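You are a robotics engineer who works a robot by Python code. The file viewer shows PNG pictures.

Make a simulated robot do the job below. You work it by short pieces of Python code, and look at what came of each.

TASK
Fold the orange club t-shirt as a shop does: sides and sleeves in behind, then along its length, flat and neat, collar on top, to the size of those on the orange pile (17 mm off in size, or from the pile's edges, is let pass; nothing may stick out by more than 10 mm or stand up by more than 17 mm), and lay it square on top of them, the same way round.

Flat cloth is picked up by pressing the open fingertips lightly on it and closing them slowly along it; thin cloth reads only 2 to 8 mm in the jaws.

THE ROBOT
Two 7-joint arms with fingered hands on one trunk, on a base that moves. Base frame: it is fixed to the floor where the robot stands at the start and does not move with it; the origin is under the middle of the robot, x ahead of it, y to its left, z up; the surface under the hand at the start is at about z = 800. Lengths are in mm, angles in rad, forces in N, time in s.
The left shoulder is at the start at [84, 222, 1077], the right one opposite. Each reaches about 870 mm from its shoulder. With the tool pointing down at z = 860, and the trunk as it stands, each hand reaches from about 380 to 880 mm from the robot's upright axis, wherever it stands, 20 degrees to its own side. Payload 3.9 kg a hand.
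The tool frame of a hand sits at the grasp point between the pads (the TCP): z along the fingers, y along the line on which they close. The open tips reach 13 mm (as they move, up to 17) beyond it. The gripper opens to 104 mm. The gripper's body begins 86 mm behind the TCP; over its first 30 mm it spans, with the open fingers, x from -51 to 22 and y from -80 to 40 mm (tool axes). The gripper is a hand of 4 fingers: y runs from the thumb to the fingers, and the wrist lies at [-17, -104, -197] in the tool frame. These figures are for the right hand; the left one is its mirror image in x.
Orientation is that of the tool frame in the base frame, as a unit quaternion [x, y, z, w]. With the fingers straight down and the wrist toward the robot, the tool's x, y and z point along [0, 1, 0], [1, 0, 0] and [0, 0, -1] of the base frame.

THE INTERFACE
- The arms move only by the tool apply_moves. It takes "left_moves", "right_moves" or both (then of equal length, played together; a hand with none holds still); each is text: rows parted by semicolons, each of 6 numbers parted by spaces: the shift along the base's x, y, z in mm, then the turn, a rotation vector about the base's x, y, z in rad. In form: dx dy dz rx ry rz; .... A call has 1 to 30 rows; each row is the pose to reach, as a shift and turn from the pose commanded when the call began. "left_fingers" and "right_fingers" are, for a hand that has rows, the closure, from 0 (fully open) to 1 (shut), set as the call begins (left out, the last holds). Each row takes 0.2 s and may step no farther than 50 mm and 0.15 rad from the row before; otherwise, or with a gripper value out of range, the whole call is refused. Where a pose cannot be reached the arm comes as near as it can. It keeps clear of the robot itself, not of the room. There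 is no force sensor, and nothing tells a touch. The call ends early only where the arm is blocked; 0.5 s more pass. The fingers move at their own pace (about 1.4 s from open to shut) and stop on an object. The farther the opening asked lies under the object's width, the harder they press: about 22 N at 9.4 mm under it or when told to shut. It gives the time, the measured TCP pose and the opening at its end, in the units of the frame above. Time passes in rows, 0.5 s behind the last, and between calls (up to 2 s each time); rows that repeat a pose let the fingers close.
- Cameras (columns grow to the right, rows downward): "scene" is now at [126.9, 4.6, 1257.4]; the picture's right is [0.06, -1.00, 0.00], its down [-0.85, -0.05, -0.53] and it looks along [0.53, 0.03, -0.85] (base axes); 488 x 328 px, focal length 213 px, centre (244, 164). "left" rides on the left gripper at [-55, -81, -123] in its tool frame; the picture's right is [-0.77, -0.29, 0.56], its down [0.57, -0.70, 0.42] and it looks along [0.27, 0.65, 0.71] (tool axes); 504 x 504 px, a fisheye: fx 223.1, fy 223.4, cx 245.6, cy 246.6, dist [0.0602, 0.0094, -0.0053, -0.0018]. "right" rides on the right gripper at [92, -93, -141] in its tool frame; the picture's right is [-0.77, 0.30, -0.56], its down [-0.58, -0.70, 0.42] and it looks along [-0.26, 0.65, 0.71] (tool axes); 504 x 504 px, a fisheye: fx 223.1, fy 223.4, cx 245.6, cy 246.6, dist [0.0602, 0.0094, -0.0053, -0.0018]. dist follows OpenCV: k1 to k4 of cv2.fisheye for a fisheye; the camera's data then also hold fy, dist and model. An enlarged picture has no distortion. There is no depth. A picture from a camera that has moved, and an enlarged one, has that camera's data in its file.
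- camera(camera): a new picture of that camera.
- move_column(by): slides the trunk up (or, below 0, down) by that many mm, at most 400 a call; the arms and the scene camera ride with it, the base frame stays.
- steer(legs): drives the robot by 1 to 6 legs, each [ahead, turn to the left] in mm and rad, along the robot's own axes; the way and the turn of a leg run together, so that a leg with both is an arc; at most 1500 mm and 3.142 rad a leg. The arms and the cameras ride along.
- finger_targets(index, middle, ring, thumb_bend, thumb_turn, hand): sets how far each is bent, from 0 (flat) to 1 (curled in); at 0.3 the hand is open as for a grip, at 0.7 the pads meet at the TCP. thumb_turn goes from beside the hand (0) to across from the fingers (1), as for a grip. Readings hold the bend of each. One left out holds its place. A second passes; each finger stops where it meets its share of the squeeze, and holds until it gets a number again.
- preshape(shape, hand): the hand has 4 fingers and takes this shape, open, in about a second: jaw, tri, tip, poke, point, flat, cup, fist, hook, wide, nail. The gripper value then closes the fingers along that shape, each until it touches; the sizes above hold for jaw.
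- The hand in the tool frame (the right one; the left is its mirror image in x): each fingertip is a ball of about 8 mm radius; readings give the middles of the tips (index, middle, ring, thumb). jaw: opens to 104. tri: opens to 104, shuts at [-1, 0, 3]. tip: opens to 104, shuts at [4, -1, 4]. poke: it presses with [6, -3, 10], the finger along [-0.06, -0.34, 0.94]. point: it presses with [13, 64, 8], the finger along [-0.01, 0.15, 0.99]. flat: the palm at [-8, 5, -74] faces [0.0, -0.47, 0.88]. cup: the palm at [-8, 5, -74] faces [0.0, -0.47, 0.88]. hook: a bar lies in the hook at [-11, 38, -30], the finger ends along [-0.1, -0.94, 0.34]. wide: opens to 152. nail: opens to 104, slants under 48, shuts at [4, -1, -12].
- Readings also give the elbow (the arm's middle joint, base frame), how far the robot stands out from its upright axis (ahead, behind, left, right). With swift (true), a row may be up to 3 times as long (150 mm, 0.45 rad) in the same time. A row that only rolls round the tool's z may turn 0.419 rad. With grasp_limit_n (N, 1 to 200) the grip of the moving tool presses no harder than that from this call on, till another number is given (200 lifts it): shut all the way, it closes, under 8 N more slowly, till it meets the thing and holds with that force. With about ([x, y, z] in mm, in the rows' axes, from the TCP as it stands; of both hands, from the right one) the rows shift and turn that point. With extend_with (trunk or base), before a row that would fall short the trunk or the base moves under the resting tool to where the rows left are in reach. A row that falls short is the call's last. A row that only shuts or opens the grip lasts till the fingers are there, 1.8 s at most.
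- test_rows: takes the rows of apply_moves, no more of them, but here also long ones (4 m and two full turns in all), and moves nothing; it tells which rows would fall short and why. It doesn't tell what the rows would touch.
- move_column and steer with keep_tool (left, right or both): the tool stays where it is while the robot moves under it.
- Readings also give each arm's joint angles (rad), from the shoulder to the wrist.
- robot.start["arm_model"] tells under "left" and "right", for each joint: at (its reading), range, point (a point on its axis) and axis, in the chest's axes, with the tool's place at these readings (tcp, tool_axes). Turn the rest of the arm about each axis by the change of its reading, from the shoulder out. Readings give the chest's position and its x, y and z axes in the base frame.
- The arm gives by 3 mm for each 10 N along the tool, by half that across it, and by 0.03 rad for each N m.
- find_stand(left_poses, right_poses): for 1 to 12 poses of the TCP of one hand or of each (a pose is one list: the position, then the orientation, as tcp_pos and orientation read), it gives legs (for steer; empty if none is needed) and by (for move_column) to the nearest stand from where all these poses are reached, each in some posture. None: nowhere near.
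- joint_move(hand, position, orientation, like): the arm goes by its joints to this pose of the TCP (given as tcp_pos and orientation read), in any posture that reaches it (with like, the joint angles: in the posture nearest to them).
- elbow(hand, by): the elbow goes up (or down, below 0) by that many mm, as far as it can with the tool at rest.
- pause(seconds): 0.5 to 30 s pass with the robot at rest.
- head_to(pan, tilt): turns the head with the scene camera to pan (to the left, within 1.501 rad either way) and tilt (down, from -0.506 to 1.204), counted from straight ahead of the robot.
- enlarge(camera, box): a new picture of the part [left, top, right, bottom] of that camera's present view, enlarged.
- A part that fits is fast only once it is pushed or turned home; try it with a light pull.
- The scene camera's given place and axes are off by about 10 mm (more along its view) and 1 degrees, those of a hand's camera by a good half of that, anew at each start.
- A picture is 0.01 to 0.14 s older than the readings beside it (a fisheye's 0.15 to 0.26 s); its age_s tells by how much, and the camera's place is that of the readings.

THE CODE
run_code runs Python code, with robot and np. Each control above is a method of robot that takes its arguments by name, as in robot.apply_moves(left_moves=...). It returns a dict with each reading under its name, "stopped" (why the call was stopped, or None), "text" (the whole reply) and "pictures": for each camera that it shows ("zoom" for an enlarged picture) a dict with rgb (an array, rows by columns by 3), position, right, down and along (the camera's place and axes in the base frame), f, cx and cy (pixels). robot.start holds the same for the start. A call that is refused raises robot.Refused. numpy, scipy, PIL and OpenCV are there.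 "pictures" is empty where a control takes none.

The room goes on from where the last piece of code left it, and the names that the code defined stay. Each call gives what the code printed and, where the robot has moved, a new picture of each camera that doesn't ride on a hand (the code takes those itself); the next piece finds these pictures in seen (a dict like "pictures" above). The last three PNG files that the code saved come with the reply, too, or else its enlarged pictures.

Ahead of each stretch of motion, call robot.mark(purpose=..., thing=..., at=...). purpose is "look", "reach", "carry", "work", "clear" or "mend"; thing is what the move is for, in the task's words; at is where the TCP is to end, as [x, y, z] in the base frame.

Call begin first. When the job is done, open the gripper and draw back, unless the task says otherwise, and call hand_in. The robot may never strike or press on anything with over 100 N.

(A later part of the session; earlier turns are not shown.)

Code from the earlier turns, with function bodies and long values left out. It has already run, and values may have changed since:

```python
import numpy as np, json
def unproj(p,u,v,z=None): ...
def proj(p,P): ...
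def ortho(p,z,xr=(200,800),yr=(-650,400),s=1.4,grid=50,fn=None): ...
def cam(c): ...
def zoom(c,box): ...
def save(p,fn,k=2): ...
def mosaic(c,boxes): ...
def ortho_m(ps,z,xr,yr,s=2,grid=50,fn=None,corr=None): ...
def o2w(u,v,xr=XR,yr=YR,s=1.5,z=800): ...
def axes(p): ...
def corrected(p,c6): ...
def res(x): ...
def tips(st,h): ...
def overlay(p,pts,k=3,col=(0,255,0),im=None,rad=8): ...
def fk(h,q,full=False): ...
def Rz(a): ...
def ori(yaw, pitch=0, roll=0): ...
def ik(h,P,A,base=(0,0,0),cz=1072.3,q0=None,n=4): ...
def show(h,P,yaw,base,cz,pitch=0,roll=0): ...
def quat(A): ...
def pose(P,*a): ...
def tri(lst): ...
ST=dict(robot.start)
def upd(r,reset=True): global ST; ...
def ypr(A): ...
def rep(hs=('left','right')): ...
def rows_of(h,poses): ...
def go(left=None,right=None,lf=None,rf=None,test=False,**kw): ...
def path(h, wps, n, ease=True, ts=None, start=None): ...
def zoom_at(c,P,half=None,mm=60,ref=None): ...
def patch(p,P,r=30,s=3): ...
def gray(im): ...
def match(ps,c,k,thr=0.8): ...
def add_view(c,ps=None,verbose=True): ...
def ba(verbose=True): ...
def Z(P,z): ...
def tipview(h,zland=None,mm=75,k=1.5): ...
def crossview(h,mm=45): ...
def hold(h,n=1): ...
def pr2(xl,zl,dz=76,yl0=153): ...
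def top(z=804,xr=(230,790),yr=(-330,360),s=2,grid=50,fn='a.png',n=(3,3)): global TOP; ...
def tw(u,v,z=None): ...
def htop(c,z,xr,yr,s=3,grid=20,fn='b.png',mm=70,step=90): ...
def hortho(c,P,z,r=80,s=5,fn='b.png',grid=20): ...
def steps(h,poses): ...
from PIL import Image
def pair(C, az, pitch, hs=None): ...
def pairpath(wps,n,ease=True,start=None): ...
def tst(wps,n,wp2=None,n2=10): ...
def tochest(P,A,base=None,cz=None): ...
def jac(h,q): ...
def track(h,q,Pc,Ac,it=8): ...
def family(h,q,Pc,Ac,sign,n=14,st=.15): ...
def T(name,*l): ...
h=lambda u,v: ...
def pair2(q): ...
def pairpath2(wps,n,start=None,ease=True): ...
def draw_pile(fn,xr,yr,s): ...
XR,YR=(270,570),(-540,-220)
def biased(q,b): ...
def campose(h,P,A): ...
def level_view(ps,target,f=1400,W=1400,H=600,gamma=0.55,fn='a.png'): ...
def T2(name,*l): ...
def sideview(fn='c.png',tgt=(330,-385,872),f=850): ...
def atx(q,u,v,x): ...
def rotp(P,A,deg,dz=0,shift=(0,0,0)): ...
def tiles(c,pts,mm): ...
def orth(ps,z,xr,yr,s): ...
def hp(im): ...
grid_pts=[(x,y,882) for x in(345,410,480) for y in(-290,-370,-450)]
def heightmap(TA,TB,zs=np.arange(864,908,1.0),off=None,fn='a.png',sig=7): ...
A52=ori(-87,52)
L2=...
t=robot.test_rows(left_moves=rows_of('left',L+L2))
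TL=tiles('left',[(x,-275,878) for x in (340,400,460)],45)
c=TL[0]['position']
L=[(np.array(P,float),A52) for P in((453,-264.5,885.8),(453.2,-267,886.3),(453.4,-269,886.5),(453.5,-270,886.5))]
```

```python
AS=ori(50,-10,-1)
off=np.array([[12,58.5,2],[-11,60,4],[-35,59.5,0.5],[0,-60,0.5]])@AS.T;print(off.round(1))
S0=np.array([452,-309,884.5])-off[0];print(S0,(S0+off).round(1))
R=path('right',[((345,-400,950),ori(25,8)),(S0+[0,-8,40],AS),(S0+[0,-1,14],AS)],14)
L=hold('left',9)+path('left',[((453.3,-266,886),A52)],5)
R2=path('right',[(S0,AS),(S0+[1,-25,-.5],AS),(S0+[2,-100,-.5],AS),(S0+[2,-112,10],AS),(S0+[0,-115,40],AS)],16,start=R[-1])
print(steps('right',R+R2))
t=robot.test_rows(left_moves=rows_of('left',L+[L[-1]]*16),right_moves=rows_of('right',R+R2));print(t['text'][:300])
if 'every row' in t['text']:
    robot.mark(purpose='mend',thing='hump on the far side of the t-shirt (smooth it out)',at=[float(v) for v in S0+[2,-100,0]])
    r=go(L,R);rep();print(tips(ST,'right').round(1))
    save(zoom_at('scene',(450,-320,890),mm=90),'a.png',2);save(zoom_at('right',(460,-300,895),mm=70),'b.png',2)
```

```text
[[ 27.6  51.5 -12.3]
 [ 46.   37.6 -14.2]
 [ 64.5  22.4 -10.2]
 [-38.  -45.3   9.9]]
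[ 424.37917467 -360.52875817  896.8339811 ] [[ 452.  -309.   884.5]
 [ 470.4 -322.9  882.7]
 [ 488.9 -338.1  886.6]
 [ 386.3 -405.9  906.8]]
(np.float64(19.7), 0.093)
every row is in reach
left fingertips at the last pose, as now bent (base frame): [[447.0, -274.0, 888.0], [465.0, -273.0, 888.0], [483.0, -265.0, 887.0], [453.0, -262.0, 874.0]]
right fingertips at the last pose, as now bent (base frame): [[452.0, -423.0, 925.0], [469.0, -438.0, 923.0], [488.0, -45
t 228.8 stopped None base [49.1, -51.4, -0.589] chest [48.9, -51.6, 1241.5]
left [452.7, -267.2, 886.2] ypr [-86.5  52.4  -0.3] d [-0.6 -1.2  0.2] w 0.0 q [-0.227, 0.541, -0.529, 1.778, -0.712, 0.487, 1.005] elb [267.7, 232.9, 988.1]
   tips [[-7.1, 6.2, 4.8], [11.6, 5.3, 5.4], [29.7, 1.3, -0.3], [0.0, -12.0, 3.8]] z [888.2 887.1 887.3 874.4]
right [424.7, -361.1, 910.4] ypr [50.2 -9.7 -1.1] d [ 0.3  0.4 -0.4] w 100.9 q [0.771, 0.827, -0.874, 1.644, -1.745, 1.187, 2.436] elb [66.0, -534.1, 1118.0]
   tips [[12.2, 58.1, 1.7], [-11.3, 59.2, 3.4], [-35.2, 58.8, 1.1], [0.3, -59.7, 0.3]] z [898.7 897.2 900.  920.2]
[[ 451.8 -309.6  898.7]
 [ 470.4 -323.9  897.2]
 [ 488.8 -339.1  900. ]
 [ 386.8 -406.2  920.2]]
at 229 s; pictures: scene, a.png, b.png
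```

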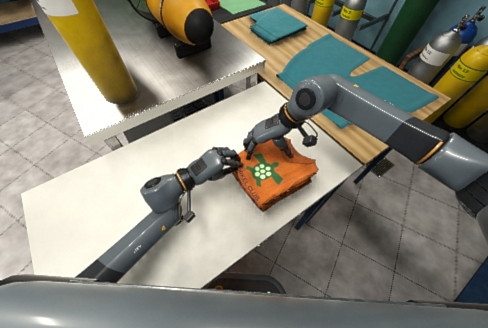

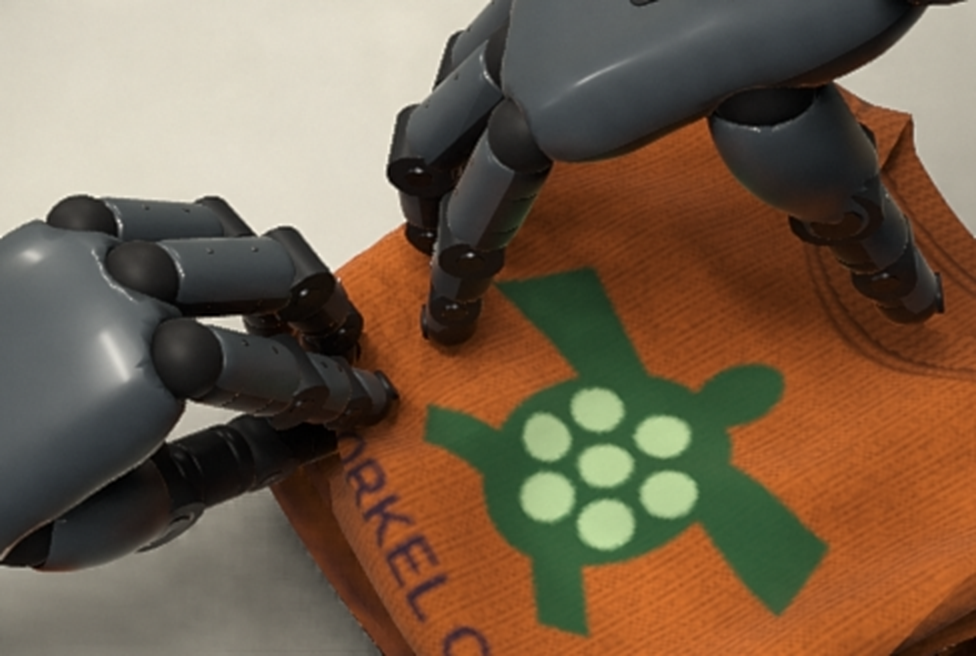

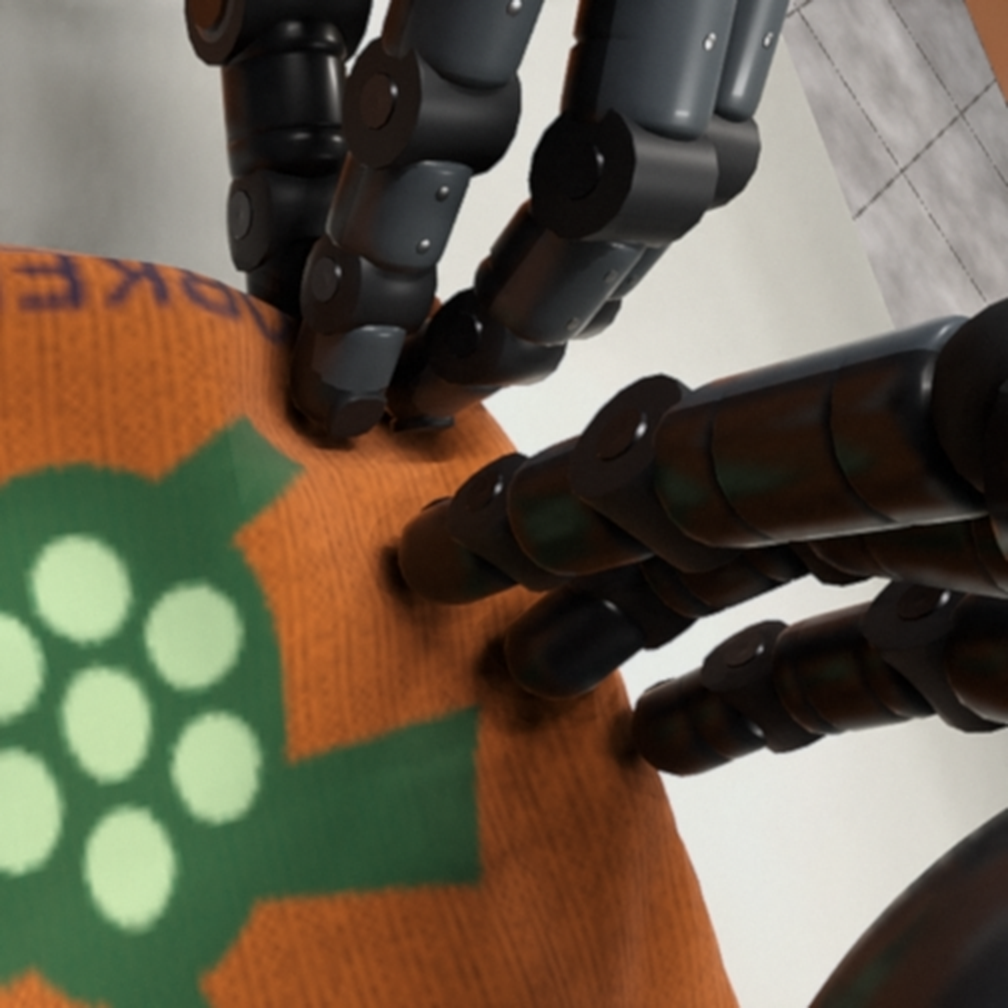

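```python
S1=S0+[-3,4,0]
R2=path('right',[(S1,AS),(S1+[1,-25,-.5],AS),(S1+[2,-100,-.5],AS),(S1+[2,-112,10],AS),(S1+[-4,-118,48],AS)],20)
r=go(None,R2);rep()
top(z=882,xr=XR,yr=YR,s=3,grid=20,fn='a.png');draw_pile('a.png',XR,YR,3)
save(cam('right'),'b.png',2)
TL=tiles('left',[(x,-275,878) for x in (340,400,460)],45);c=TL[0]['position'];print(c.round(1))
LL=level_view(TL,(400,-300,c[2]),f=1100,W=1500,H=700,gamma=.8,fn='c.png')
```

```text
t 233.3 stopped None base [49.1, -51.4, -0.589] chest [48.9, -51.7, 1241.5]
left [452.8, -267.3, 886.2] ypr [-86.6  52.4  -0.4] d [-0.5 -1.3  0.2] w 0.0 q [-0.227, 0.541, -0.529, 1.778, -0.712, 0.487, 1.005] elb [267.7, 232.9, 988.1]
   tips [[-7.1, 6.2, 4.8], [10.9, 4.5, 5.3], [29.3, -0.3, 0.5], [1.1, -7.2, 3.6]] z [888.2 886.5 885.5 878.3]
right [417.5, -474.0, 945.3] ypr [50.1 -9.8 -1.2] d [0.1 0.5 0.5] w 101.2 q [0.778, 0.96, -0.768, 1.485, -1.56, 1.274, 2.162] elb [41.0, -551.1, 1145.0]
   tips [[12.2, 58.1, 1.7], [-11.1, 60.0, 4.6], [-35.0, 60.1, 0.3], [0.2, -61.0, 1.2]] z [933.5 930.8 935.5 954.5]
[ 397.8 -135.8  902.4]
at 233 s; pictures: scene, a.png, b.png, c.png
```

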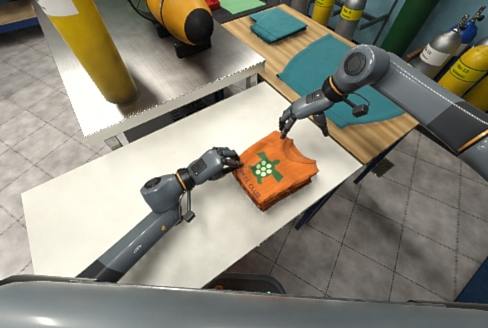

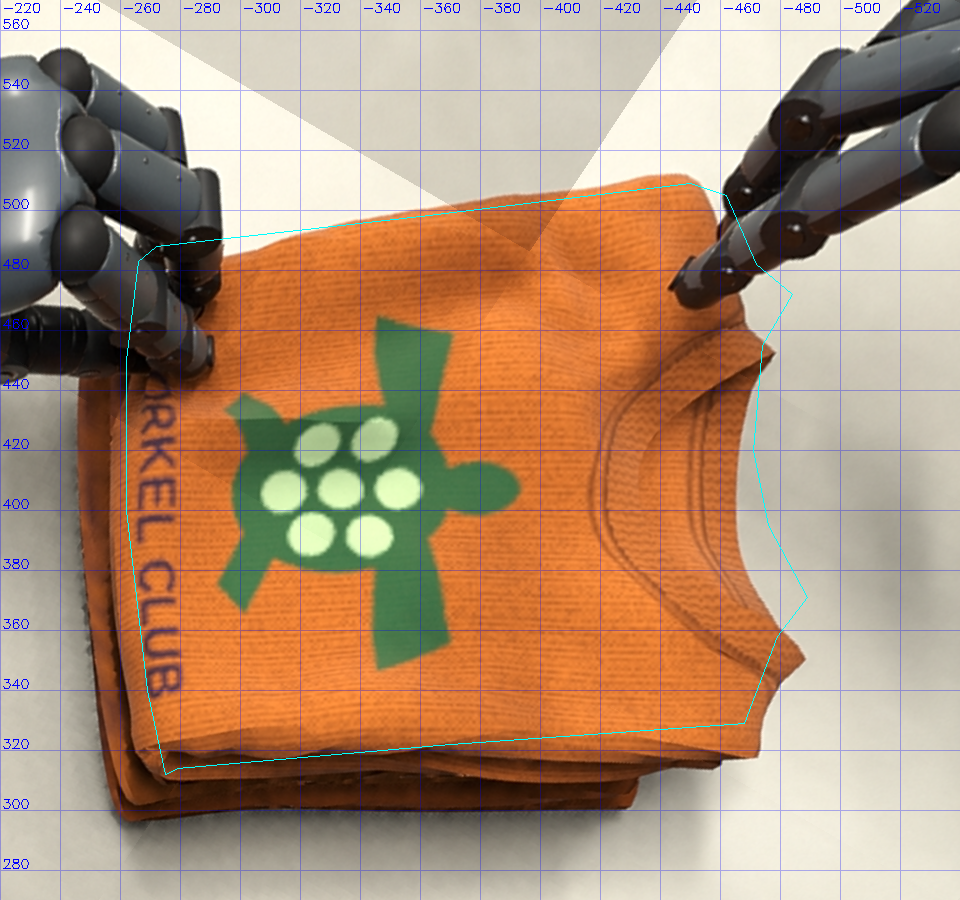

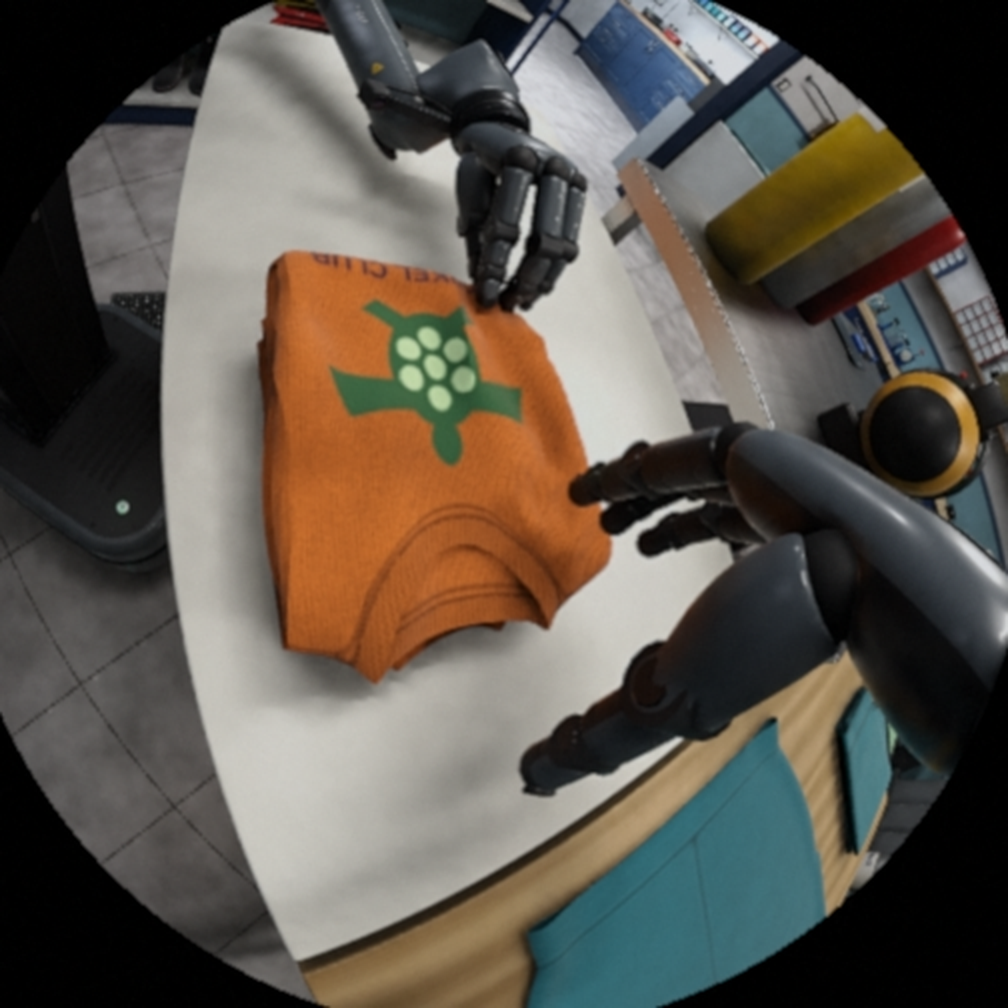

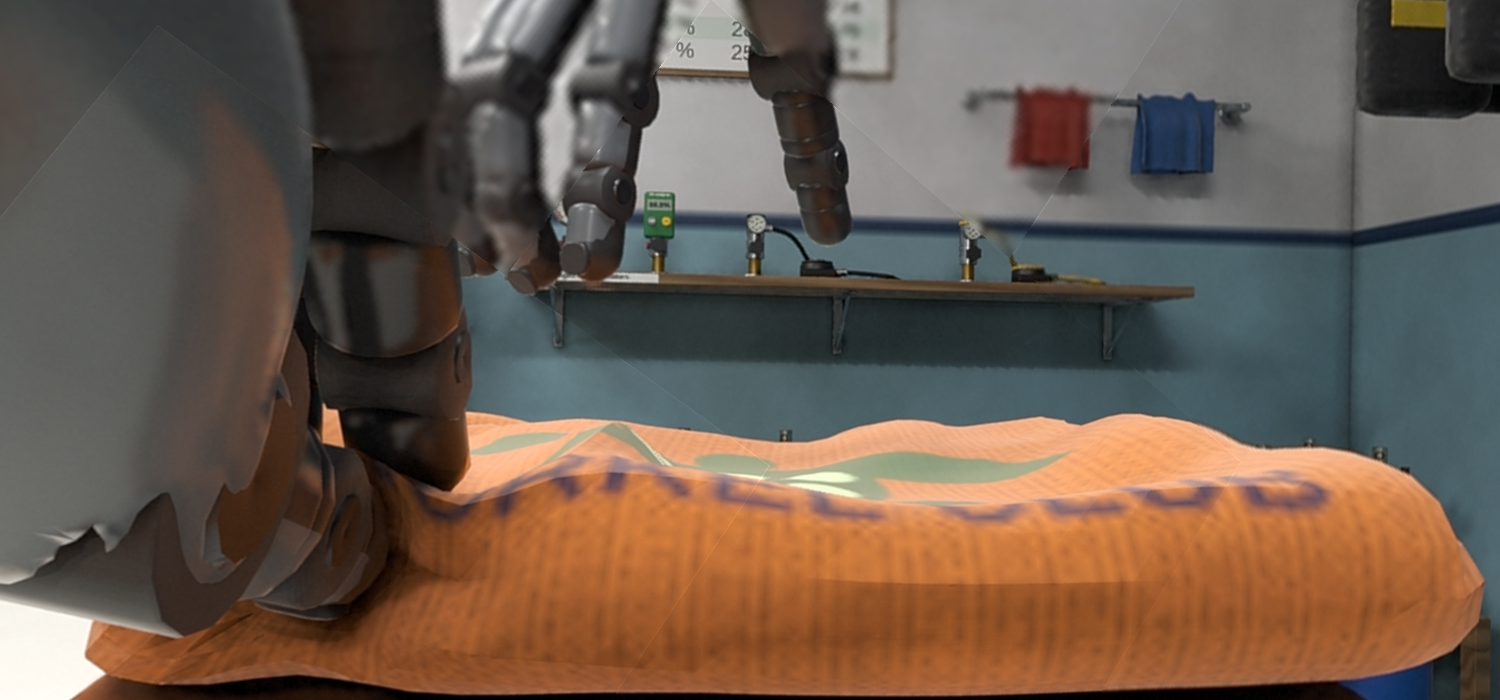

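```python
L=[(np.array(P,float),A52) for P in((453.3,-264,889),(453.3,-259,891),(453.3,-248,893))]
L+=path('left',[((470,-235,930),ori(-86,35)),((515,-285,975),ori(-86,12))],10,start=L[-1])
print(steps('left',L))
robot.mark(purpose='clear',thing='folded orange club t-shirt',at=[515,-285,975])
r=go(L,None,lf=0.72);rep()
TS=tiles('scene',grid_pts,45);TL=tiles('left',grid_pts,55);TR=tiles('right',grid_pts,50)
print(TL[0]['position'].round(),TR[0]['position'].round())
ortho_m(TS,880,XR,YR,3,20,'a.png');draw_pile('a.png',XR,YR,3)
ortho_m(TL,880,XR,YR,3,20,'b.png');draw_pile('b.png',XR,YR,3)
ortho_m(TR,880,XR,YR,3,20,'c.png');draw_pile('c.png',XR,YR,3)
```

```text
(np.float64(22.1), 0.092)
t 236.5 stopped None base [49.1, -51.4, -0.589] chest [49.0, -51.3, 1241.2]
left [515.6, -284.9, 974.4] ypr [-85.7  12.4  -0. ] d [ 0.6  0.1 -0.6] w 27.8 q [1.656, 1.258, -2.145, 2.053, -0.251, -0.093, 1.869] elb [517.0, 152.9, 1328.0]
   tips [[-8.9, 22.3, 3.6], [10.7, 23.2, 3.7], [30.6, 22.3, 0.9], [0.0, -22.8, 3.0]] z [975.7 975.8 978.3 966.6]
right [417.5, -473.8, 945.4] ypr [50.2 -9.8 -1.2] d [0.1 0.7 0.6] w 101.2 q [0.778, 0.96, -0.768, 1.487, -1.56, 1.276, 2.162] elb [41.0, -551.1, 1145.0]
   tips [[12.2, 58.1, 1.7], [-11.1, 60.0, 4.6], [-35.0, 60.1, 0.3], [0.2, -61.0, 1.2]] z [933.6 930.9 935.6 954.6]
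[ 442. -177. 1096.] [ 295. -460. 1078.]
at 236 s; pictures: scene, a.png, b.png, c.png
```

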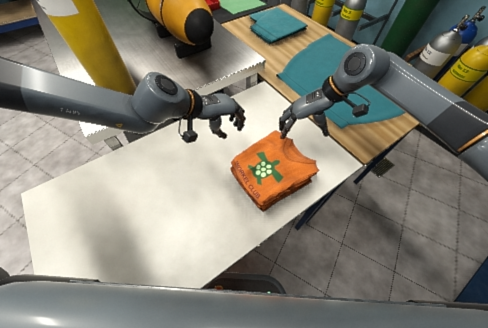

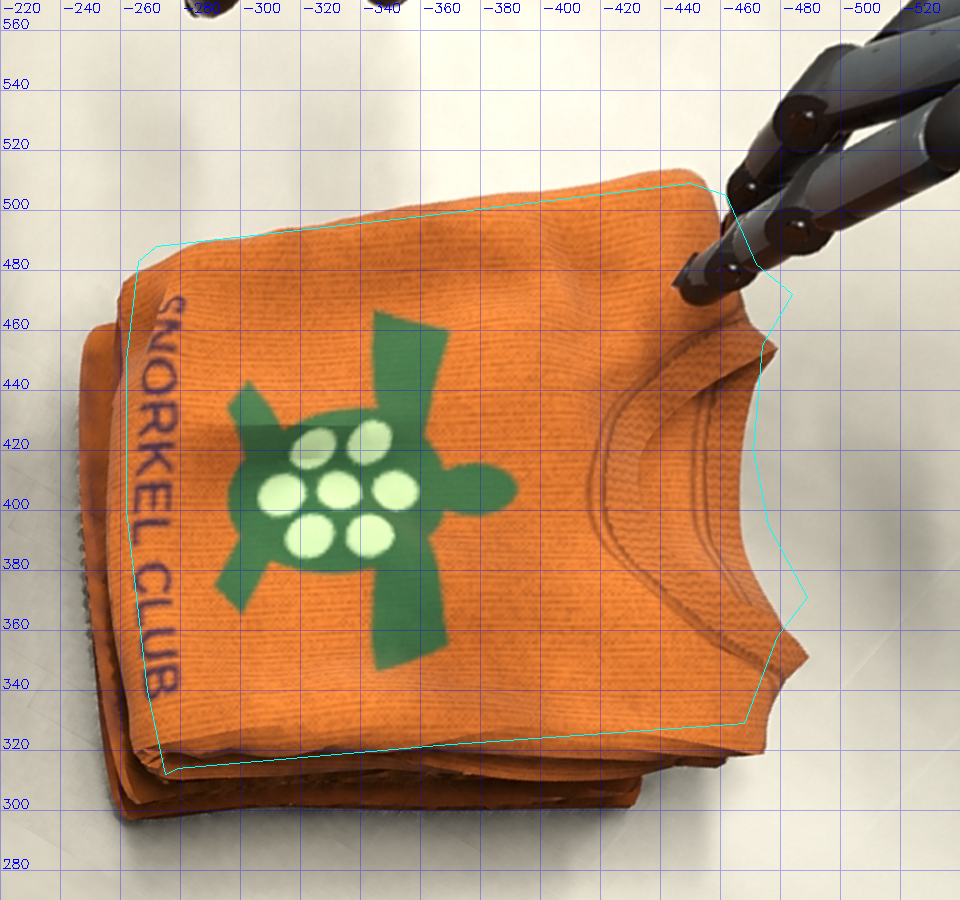

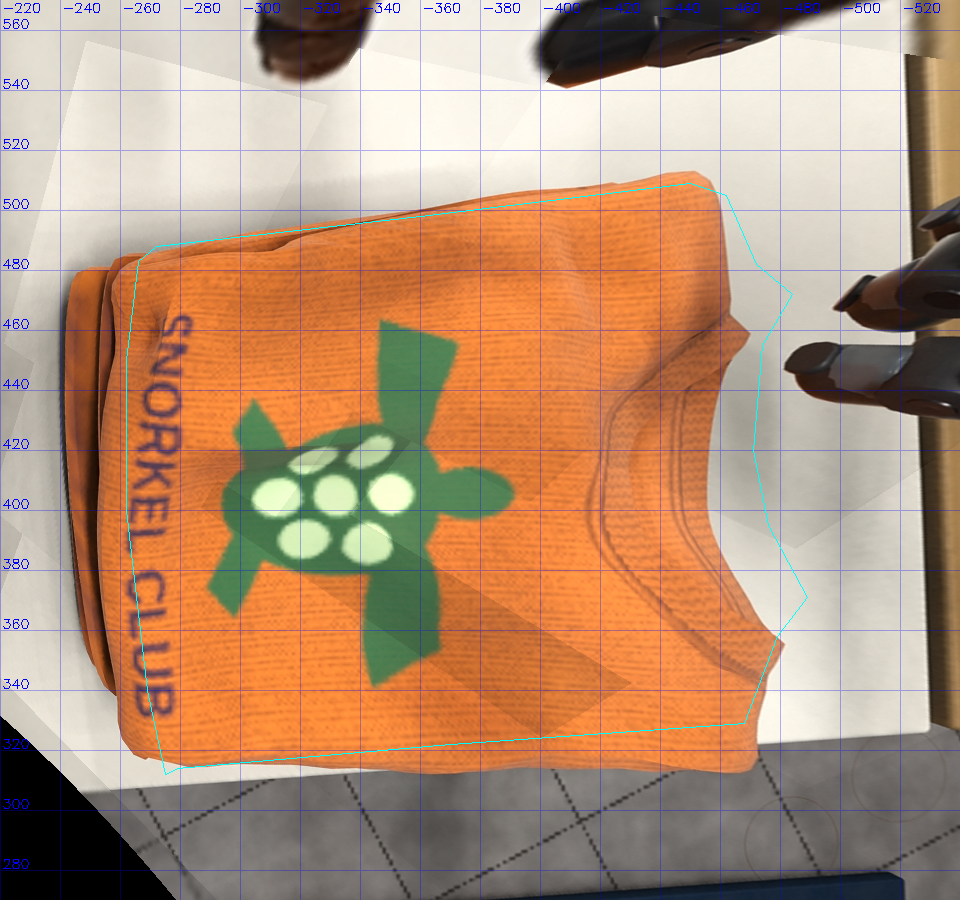

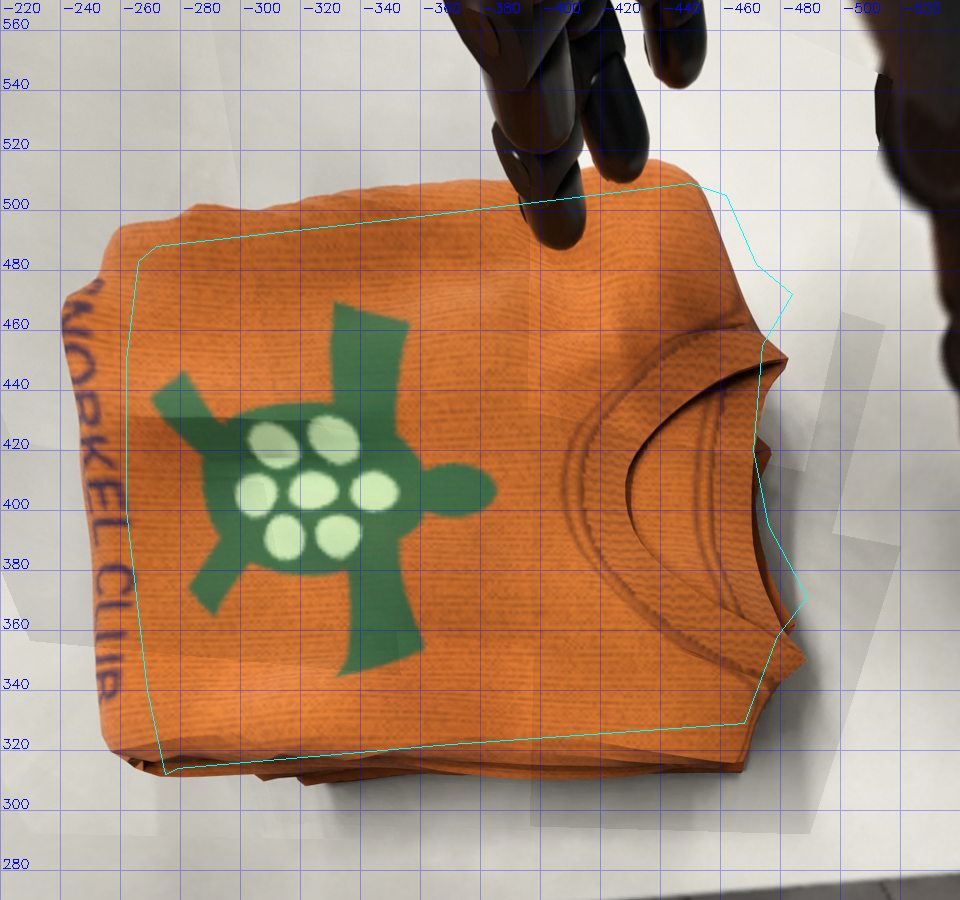

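```python
A45=ori(3,45);T0=np.array([312,-436,894.])
R=path('right',[((345,-465,950),ori(28,12)),((300,-442,925),ori(6,40)),((303,-436,897),A45),(T0,A45)],16)
print(steps('right',R))
t=robot.test_rows(right_moves=rows_of('right',R));print(t['text'][:300])
if 'every row' in t['text']:
    robot.mark(purpose='mend',thing='near side flaps of the t-shirt (tuck them in)',at=[345,-436,894])
    r=go(None,R,rf=0.76);rep(('right',));print(tips(ST,'right').round(1))
    Image.fromarray(tipview('right',mm=45,k=2)).save('a.png');save(zoom_at('scene',(335,-440,880),mm=70),'b.png',2);LV=sideview(f=850)
    print(LV['position'].round(1))
```

```text
(np.float64(18.8), 0.095)
every row is in reach
right fingertips at the last pose, as now bent (base frame): [[354.0, -421.0, 935.0], [357.0, -444.0, 934.0], [356.0, -468.0, 937.0], [269.0, -438.0, 850.0]]
t 240.1 stopped None base [49.1, -51.4, -0.589] chest [48.9, -51.6, 1241.2]
right [311.3, -435.0, 894.4] ypr [ 3.2 45.2  0. ] d [-0.7  1.   0.4] w 25.2 q [-0.564, 0.452, -0.14, 1.951, -1.054, 0.52, 1.311] elb [-193.9, -294.1, 1010.0]
   tips [[9.6, 20.2, 3.8], [-11.1, 20.1, 4.5], [-31.1, 21.4, -0.1], [-0.1, -20.7, 2.6]] z [906.  905.5 909.6 877.9]
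[[ 327.7 -424.5  906. ]
 [ 329.3 -445.1  905.5]
 [ 328.  -465.2  909.6]
 [ 298.6 -435.8  877.9]]
[ 139.3 -345.2  925.9]
at 240 s; pictures: scene, a.png, b.png, c.png
```

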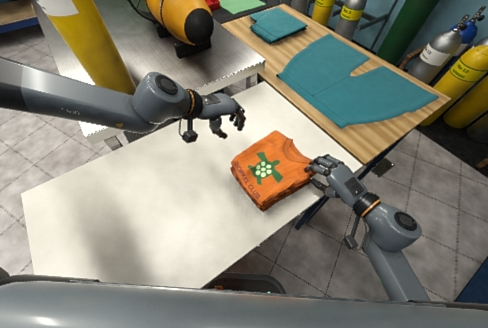

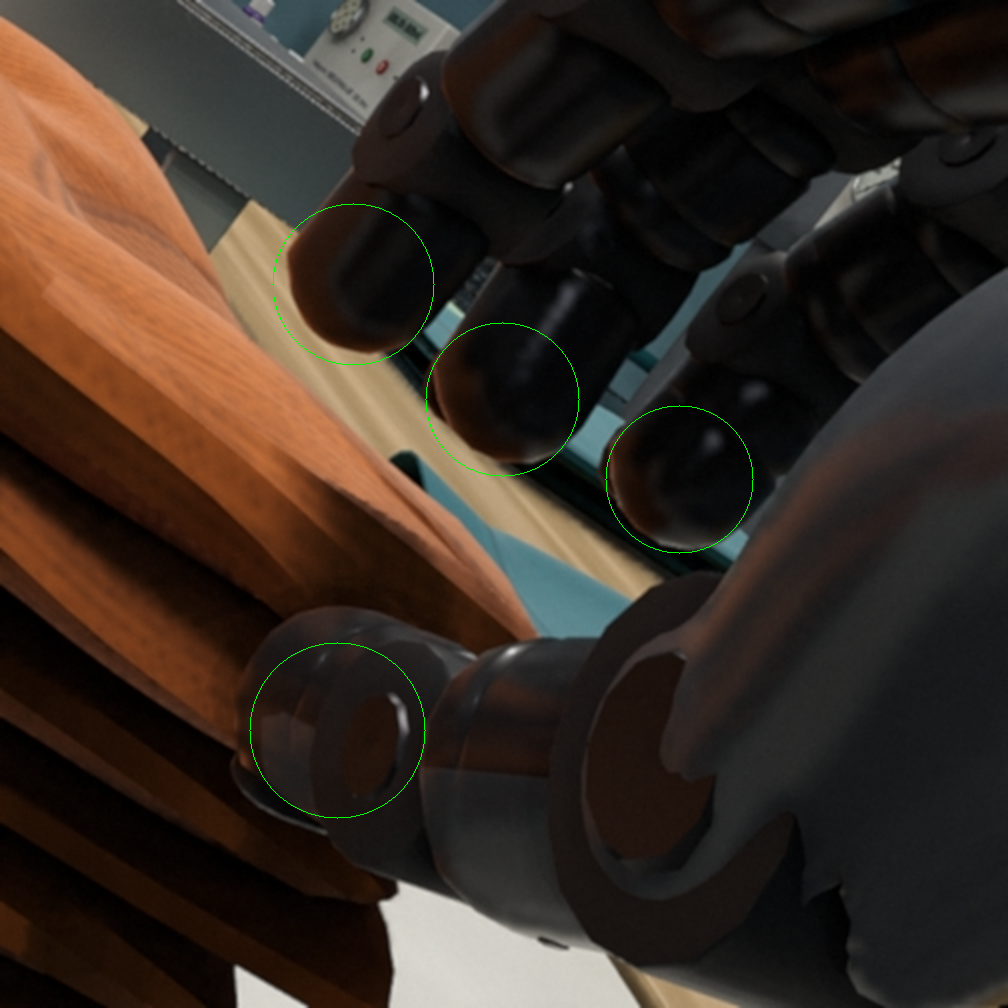

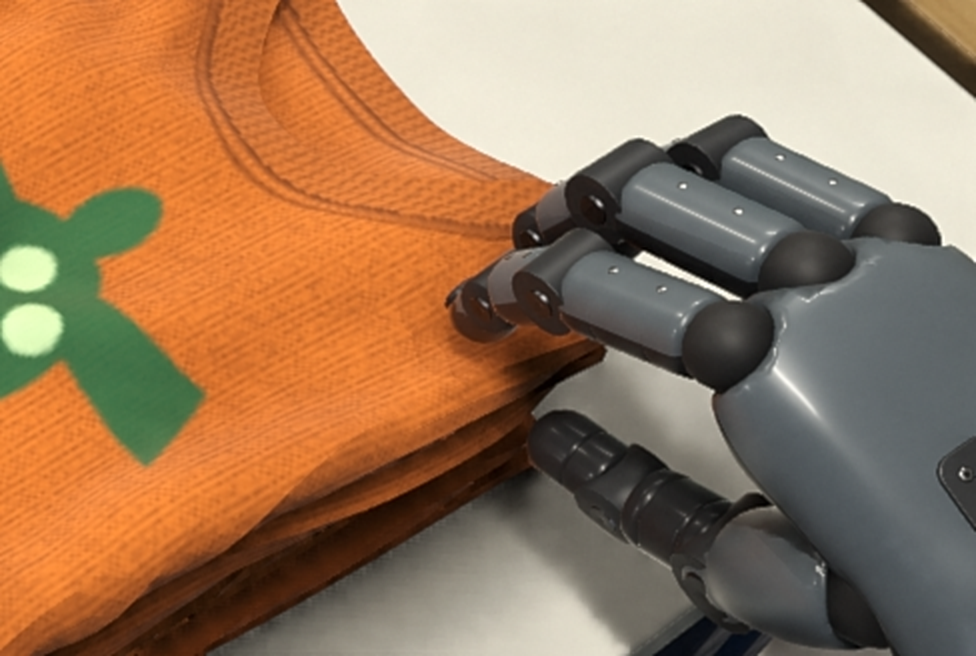

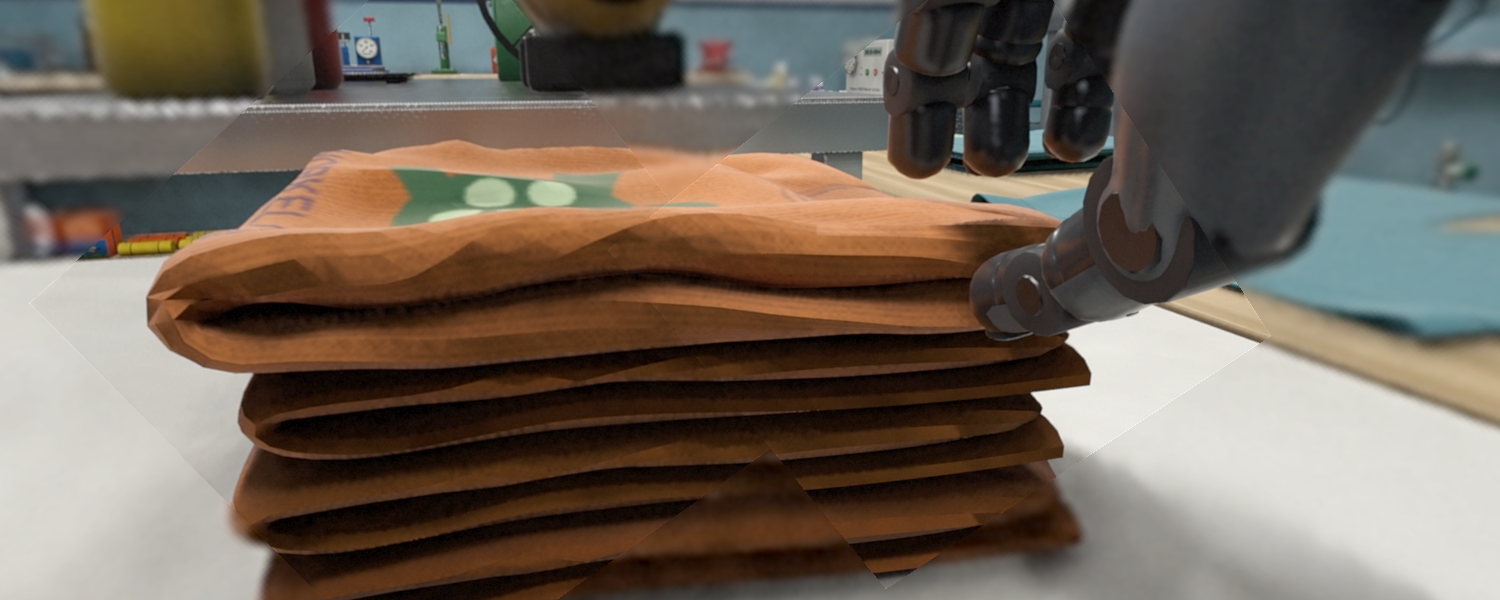

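```python
for nm,uv,x in (('seam',(955,280),321),('hem bottom',(955,330),316),('chest top',(955,207),328),('thumb',(1000,295),299),('far ridge',(450,141),478),('far2',(600,147),485),('far sh',(770,153),497),('fold far',(320,152),455),
                ('near mid top',(600,208),335),('near fold top',(260,228),326),('fold apex',(148,310),316),('pile apex',(238,420),312),('pile2 apex',(232,510),310),('hem bottom mid',(600,352),320),('pile top shirt bottom',(600,428),319),('table',(900,565),319)):
    print(nm,atx(LV,*uv,x).round(1))
```

```text
seam [ 321.  -432.8  876.7]
hem bottom [ 316.  -431.3  865.9]
chest top [ 328.  -435.   892.9]
thumb [ 299.  -432.7  878.8]
far ridge [ 478.  -301.1  898.4]
far2 [ 485.  -356.6  894.5]
far sh [ 497.  -428.6  889.6]
fold far [ 455.  -261.7  897.3]
near mid top [ 335.  -351.   894.4]
near fold top [ 326.  -282.7  894. ]
fold apex [ 316.  -264.3  880.6]
pile apex [ 312.  -278.1  858.3]
pile2 apex [ 310.  -274.9  840. ]
hem bottom mid [ 320.  -349.1  864.8]
pile top shirt bottom [ 319.  -348.3  847.2]
table [ 319.  -421.9  802.5]
at 240 s; pictures: none, as the robot has not moved
```

```python
R=path('right',[((330,-435,893.7),A45),((345,-434,893.7),A45)],8)
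r=go(None,R);rep(('right',));print(tips(ST,'right').round(1))
Image.fromarray(tipview('right',mm=45,k=2)).save('a.png');top(z=880,xr=XR,yr=YR,s=3,grid=20,fn='b.png');draw_pile('b.png',XR,YR,3);LV=sideview(f=750)
```

```text
t 242.1 stopped None base [49.1, -51.4, -0.589] chest [48.8, -51.6, 1241.2]
right [344.9, -433.3, 894.2] ypr [ 3.1 45.2 -0.2] d [-0.1  0.7  0.5] w 25.2 q [-0.464, 0.464, -0.199, 1.909, -1.089, 0.449, 1.361] elb [-174.0, -314.0, 998.1]
   tips [[9.6, 20.2, 3.8], [-11.1, 20.1, 4.5], [-31.1, 21.4, -0.1], [-0.1, -20.7, 2.6]] z [905.8 905.3 909.5 877.7]
[[ 361.3 -422.8  905.8]
 [ 362.8 -443.4  905.3]
 [ 361.5 -463.5  909.5]
 [ 332.2 -434.1  877.7]]
at 242 s; pictures: scene, a.png, b.png, c.png
```

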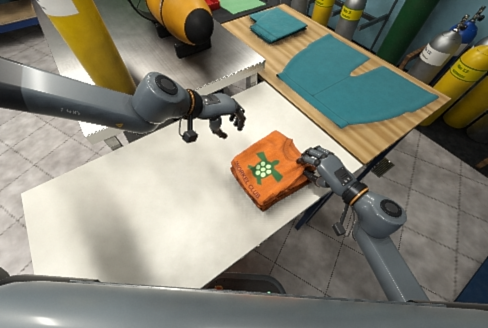

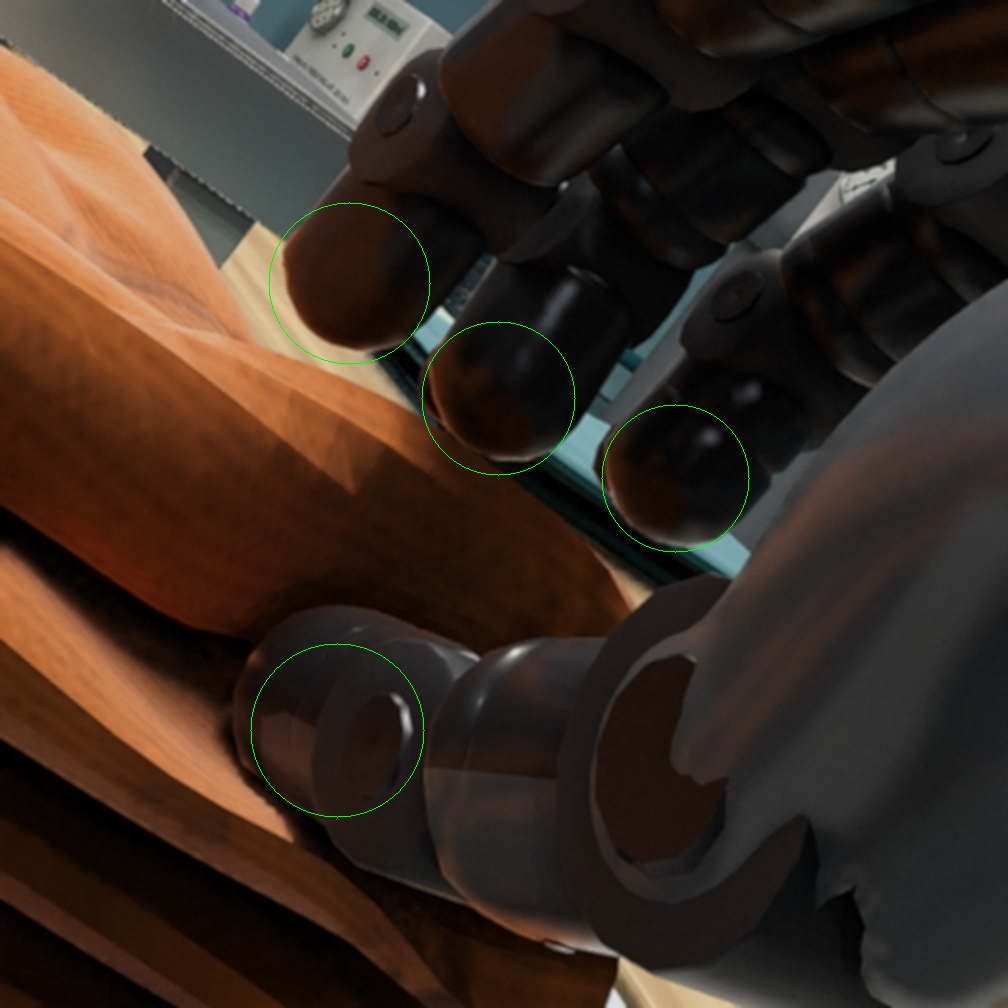

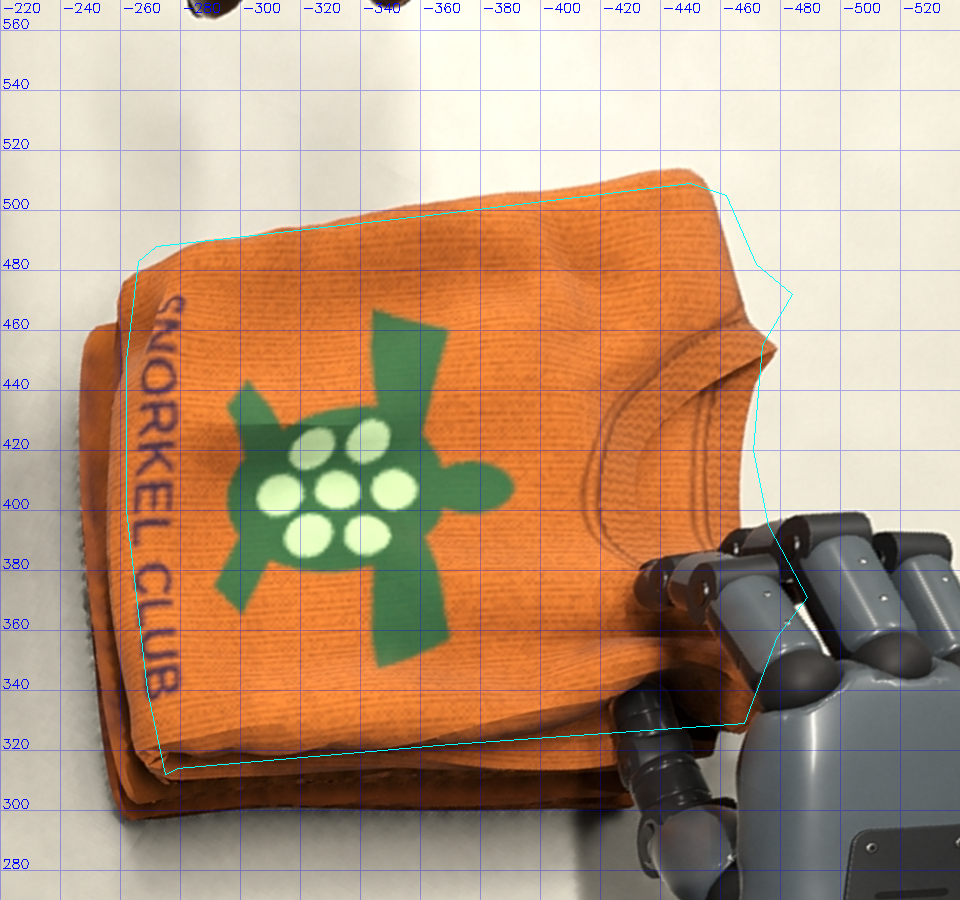

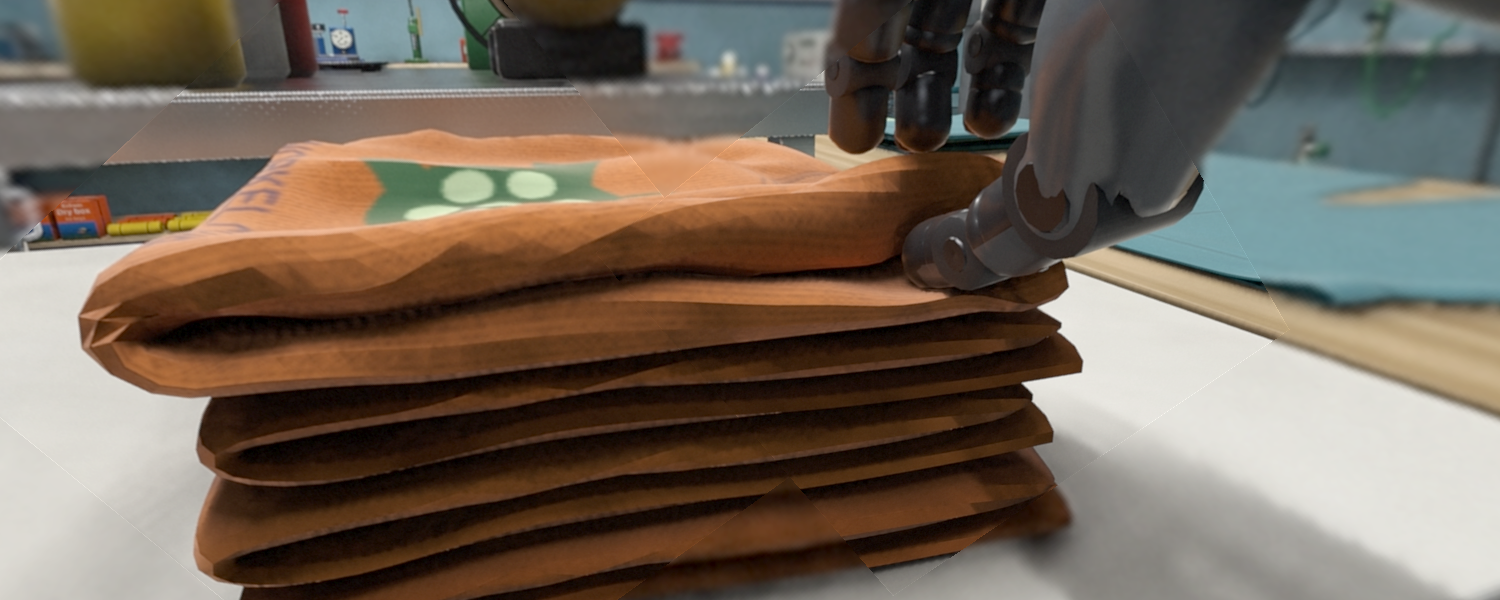

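```python
W=[(338,-434,894.5),(327,-434.5,895),(317,-435,894),(312,-435,890),(313,-435,886.5),(318,-435,886.2),(324,-435,886.5),(329,-435,887.8),(334,-434.5,889.5),(338,-434.3,890.3),(340,-434,890.5)]
R=[(np.array(P,float),A45) for P in W]
robot.mark(purpose='mend',thing='near side flaps of the t-shirt (tuck them in)',at=[340,-434,890.5])
r=go(None,R);rep(('right',));print(tips(ST,'right').round(1))
Image.fromarray(tipview('right',mm=45,k=2)).save('a.png');save(zoom_at('scene',(335,-440,880),mm=70),'b.png',2);LV=sideview(f=750)
```

```text
t 244.7 stopped None base [49.1, -51.4, -0.589] chest [48.9, -51.7, 1241.1]
right [339.9, -433.5, 890.8] ypr [ 3.1 45.2 -0.2] d [-0.1  0.5  0.3] w 25.2 q [-0.48, 0.447, -0.185, 1.908, -1.093, 0.469, 1.349] elb [-175.1, -307.1, 998.1]
   tips [[9.6, 20.2, 3.8], [-11.1, 20.1, 4.5], [-31.1, 21.4, -0.1], [-0.1, -20.7, 2.6]] z [902.4 901.9 906.1 874.3]
[[ 356.3 -423.   902.4]
 [ 357.8 -443.6  901.9]
 [ 356.5 -463.7  906.1]
 [ 327.2 -434.3  874.3]]
at 245 s; pictures: scene, a.png, b.png, c.png
```

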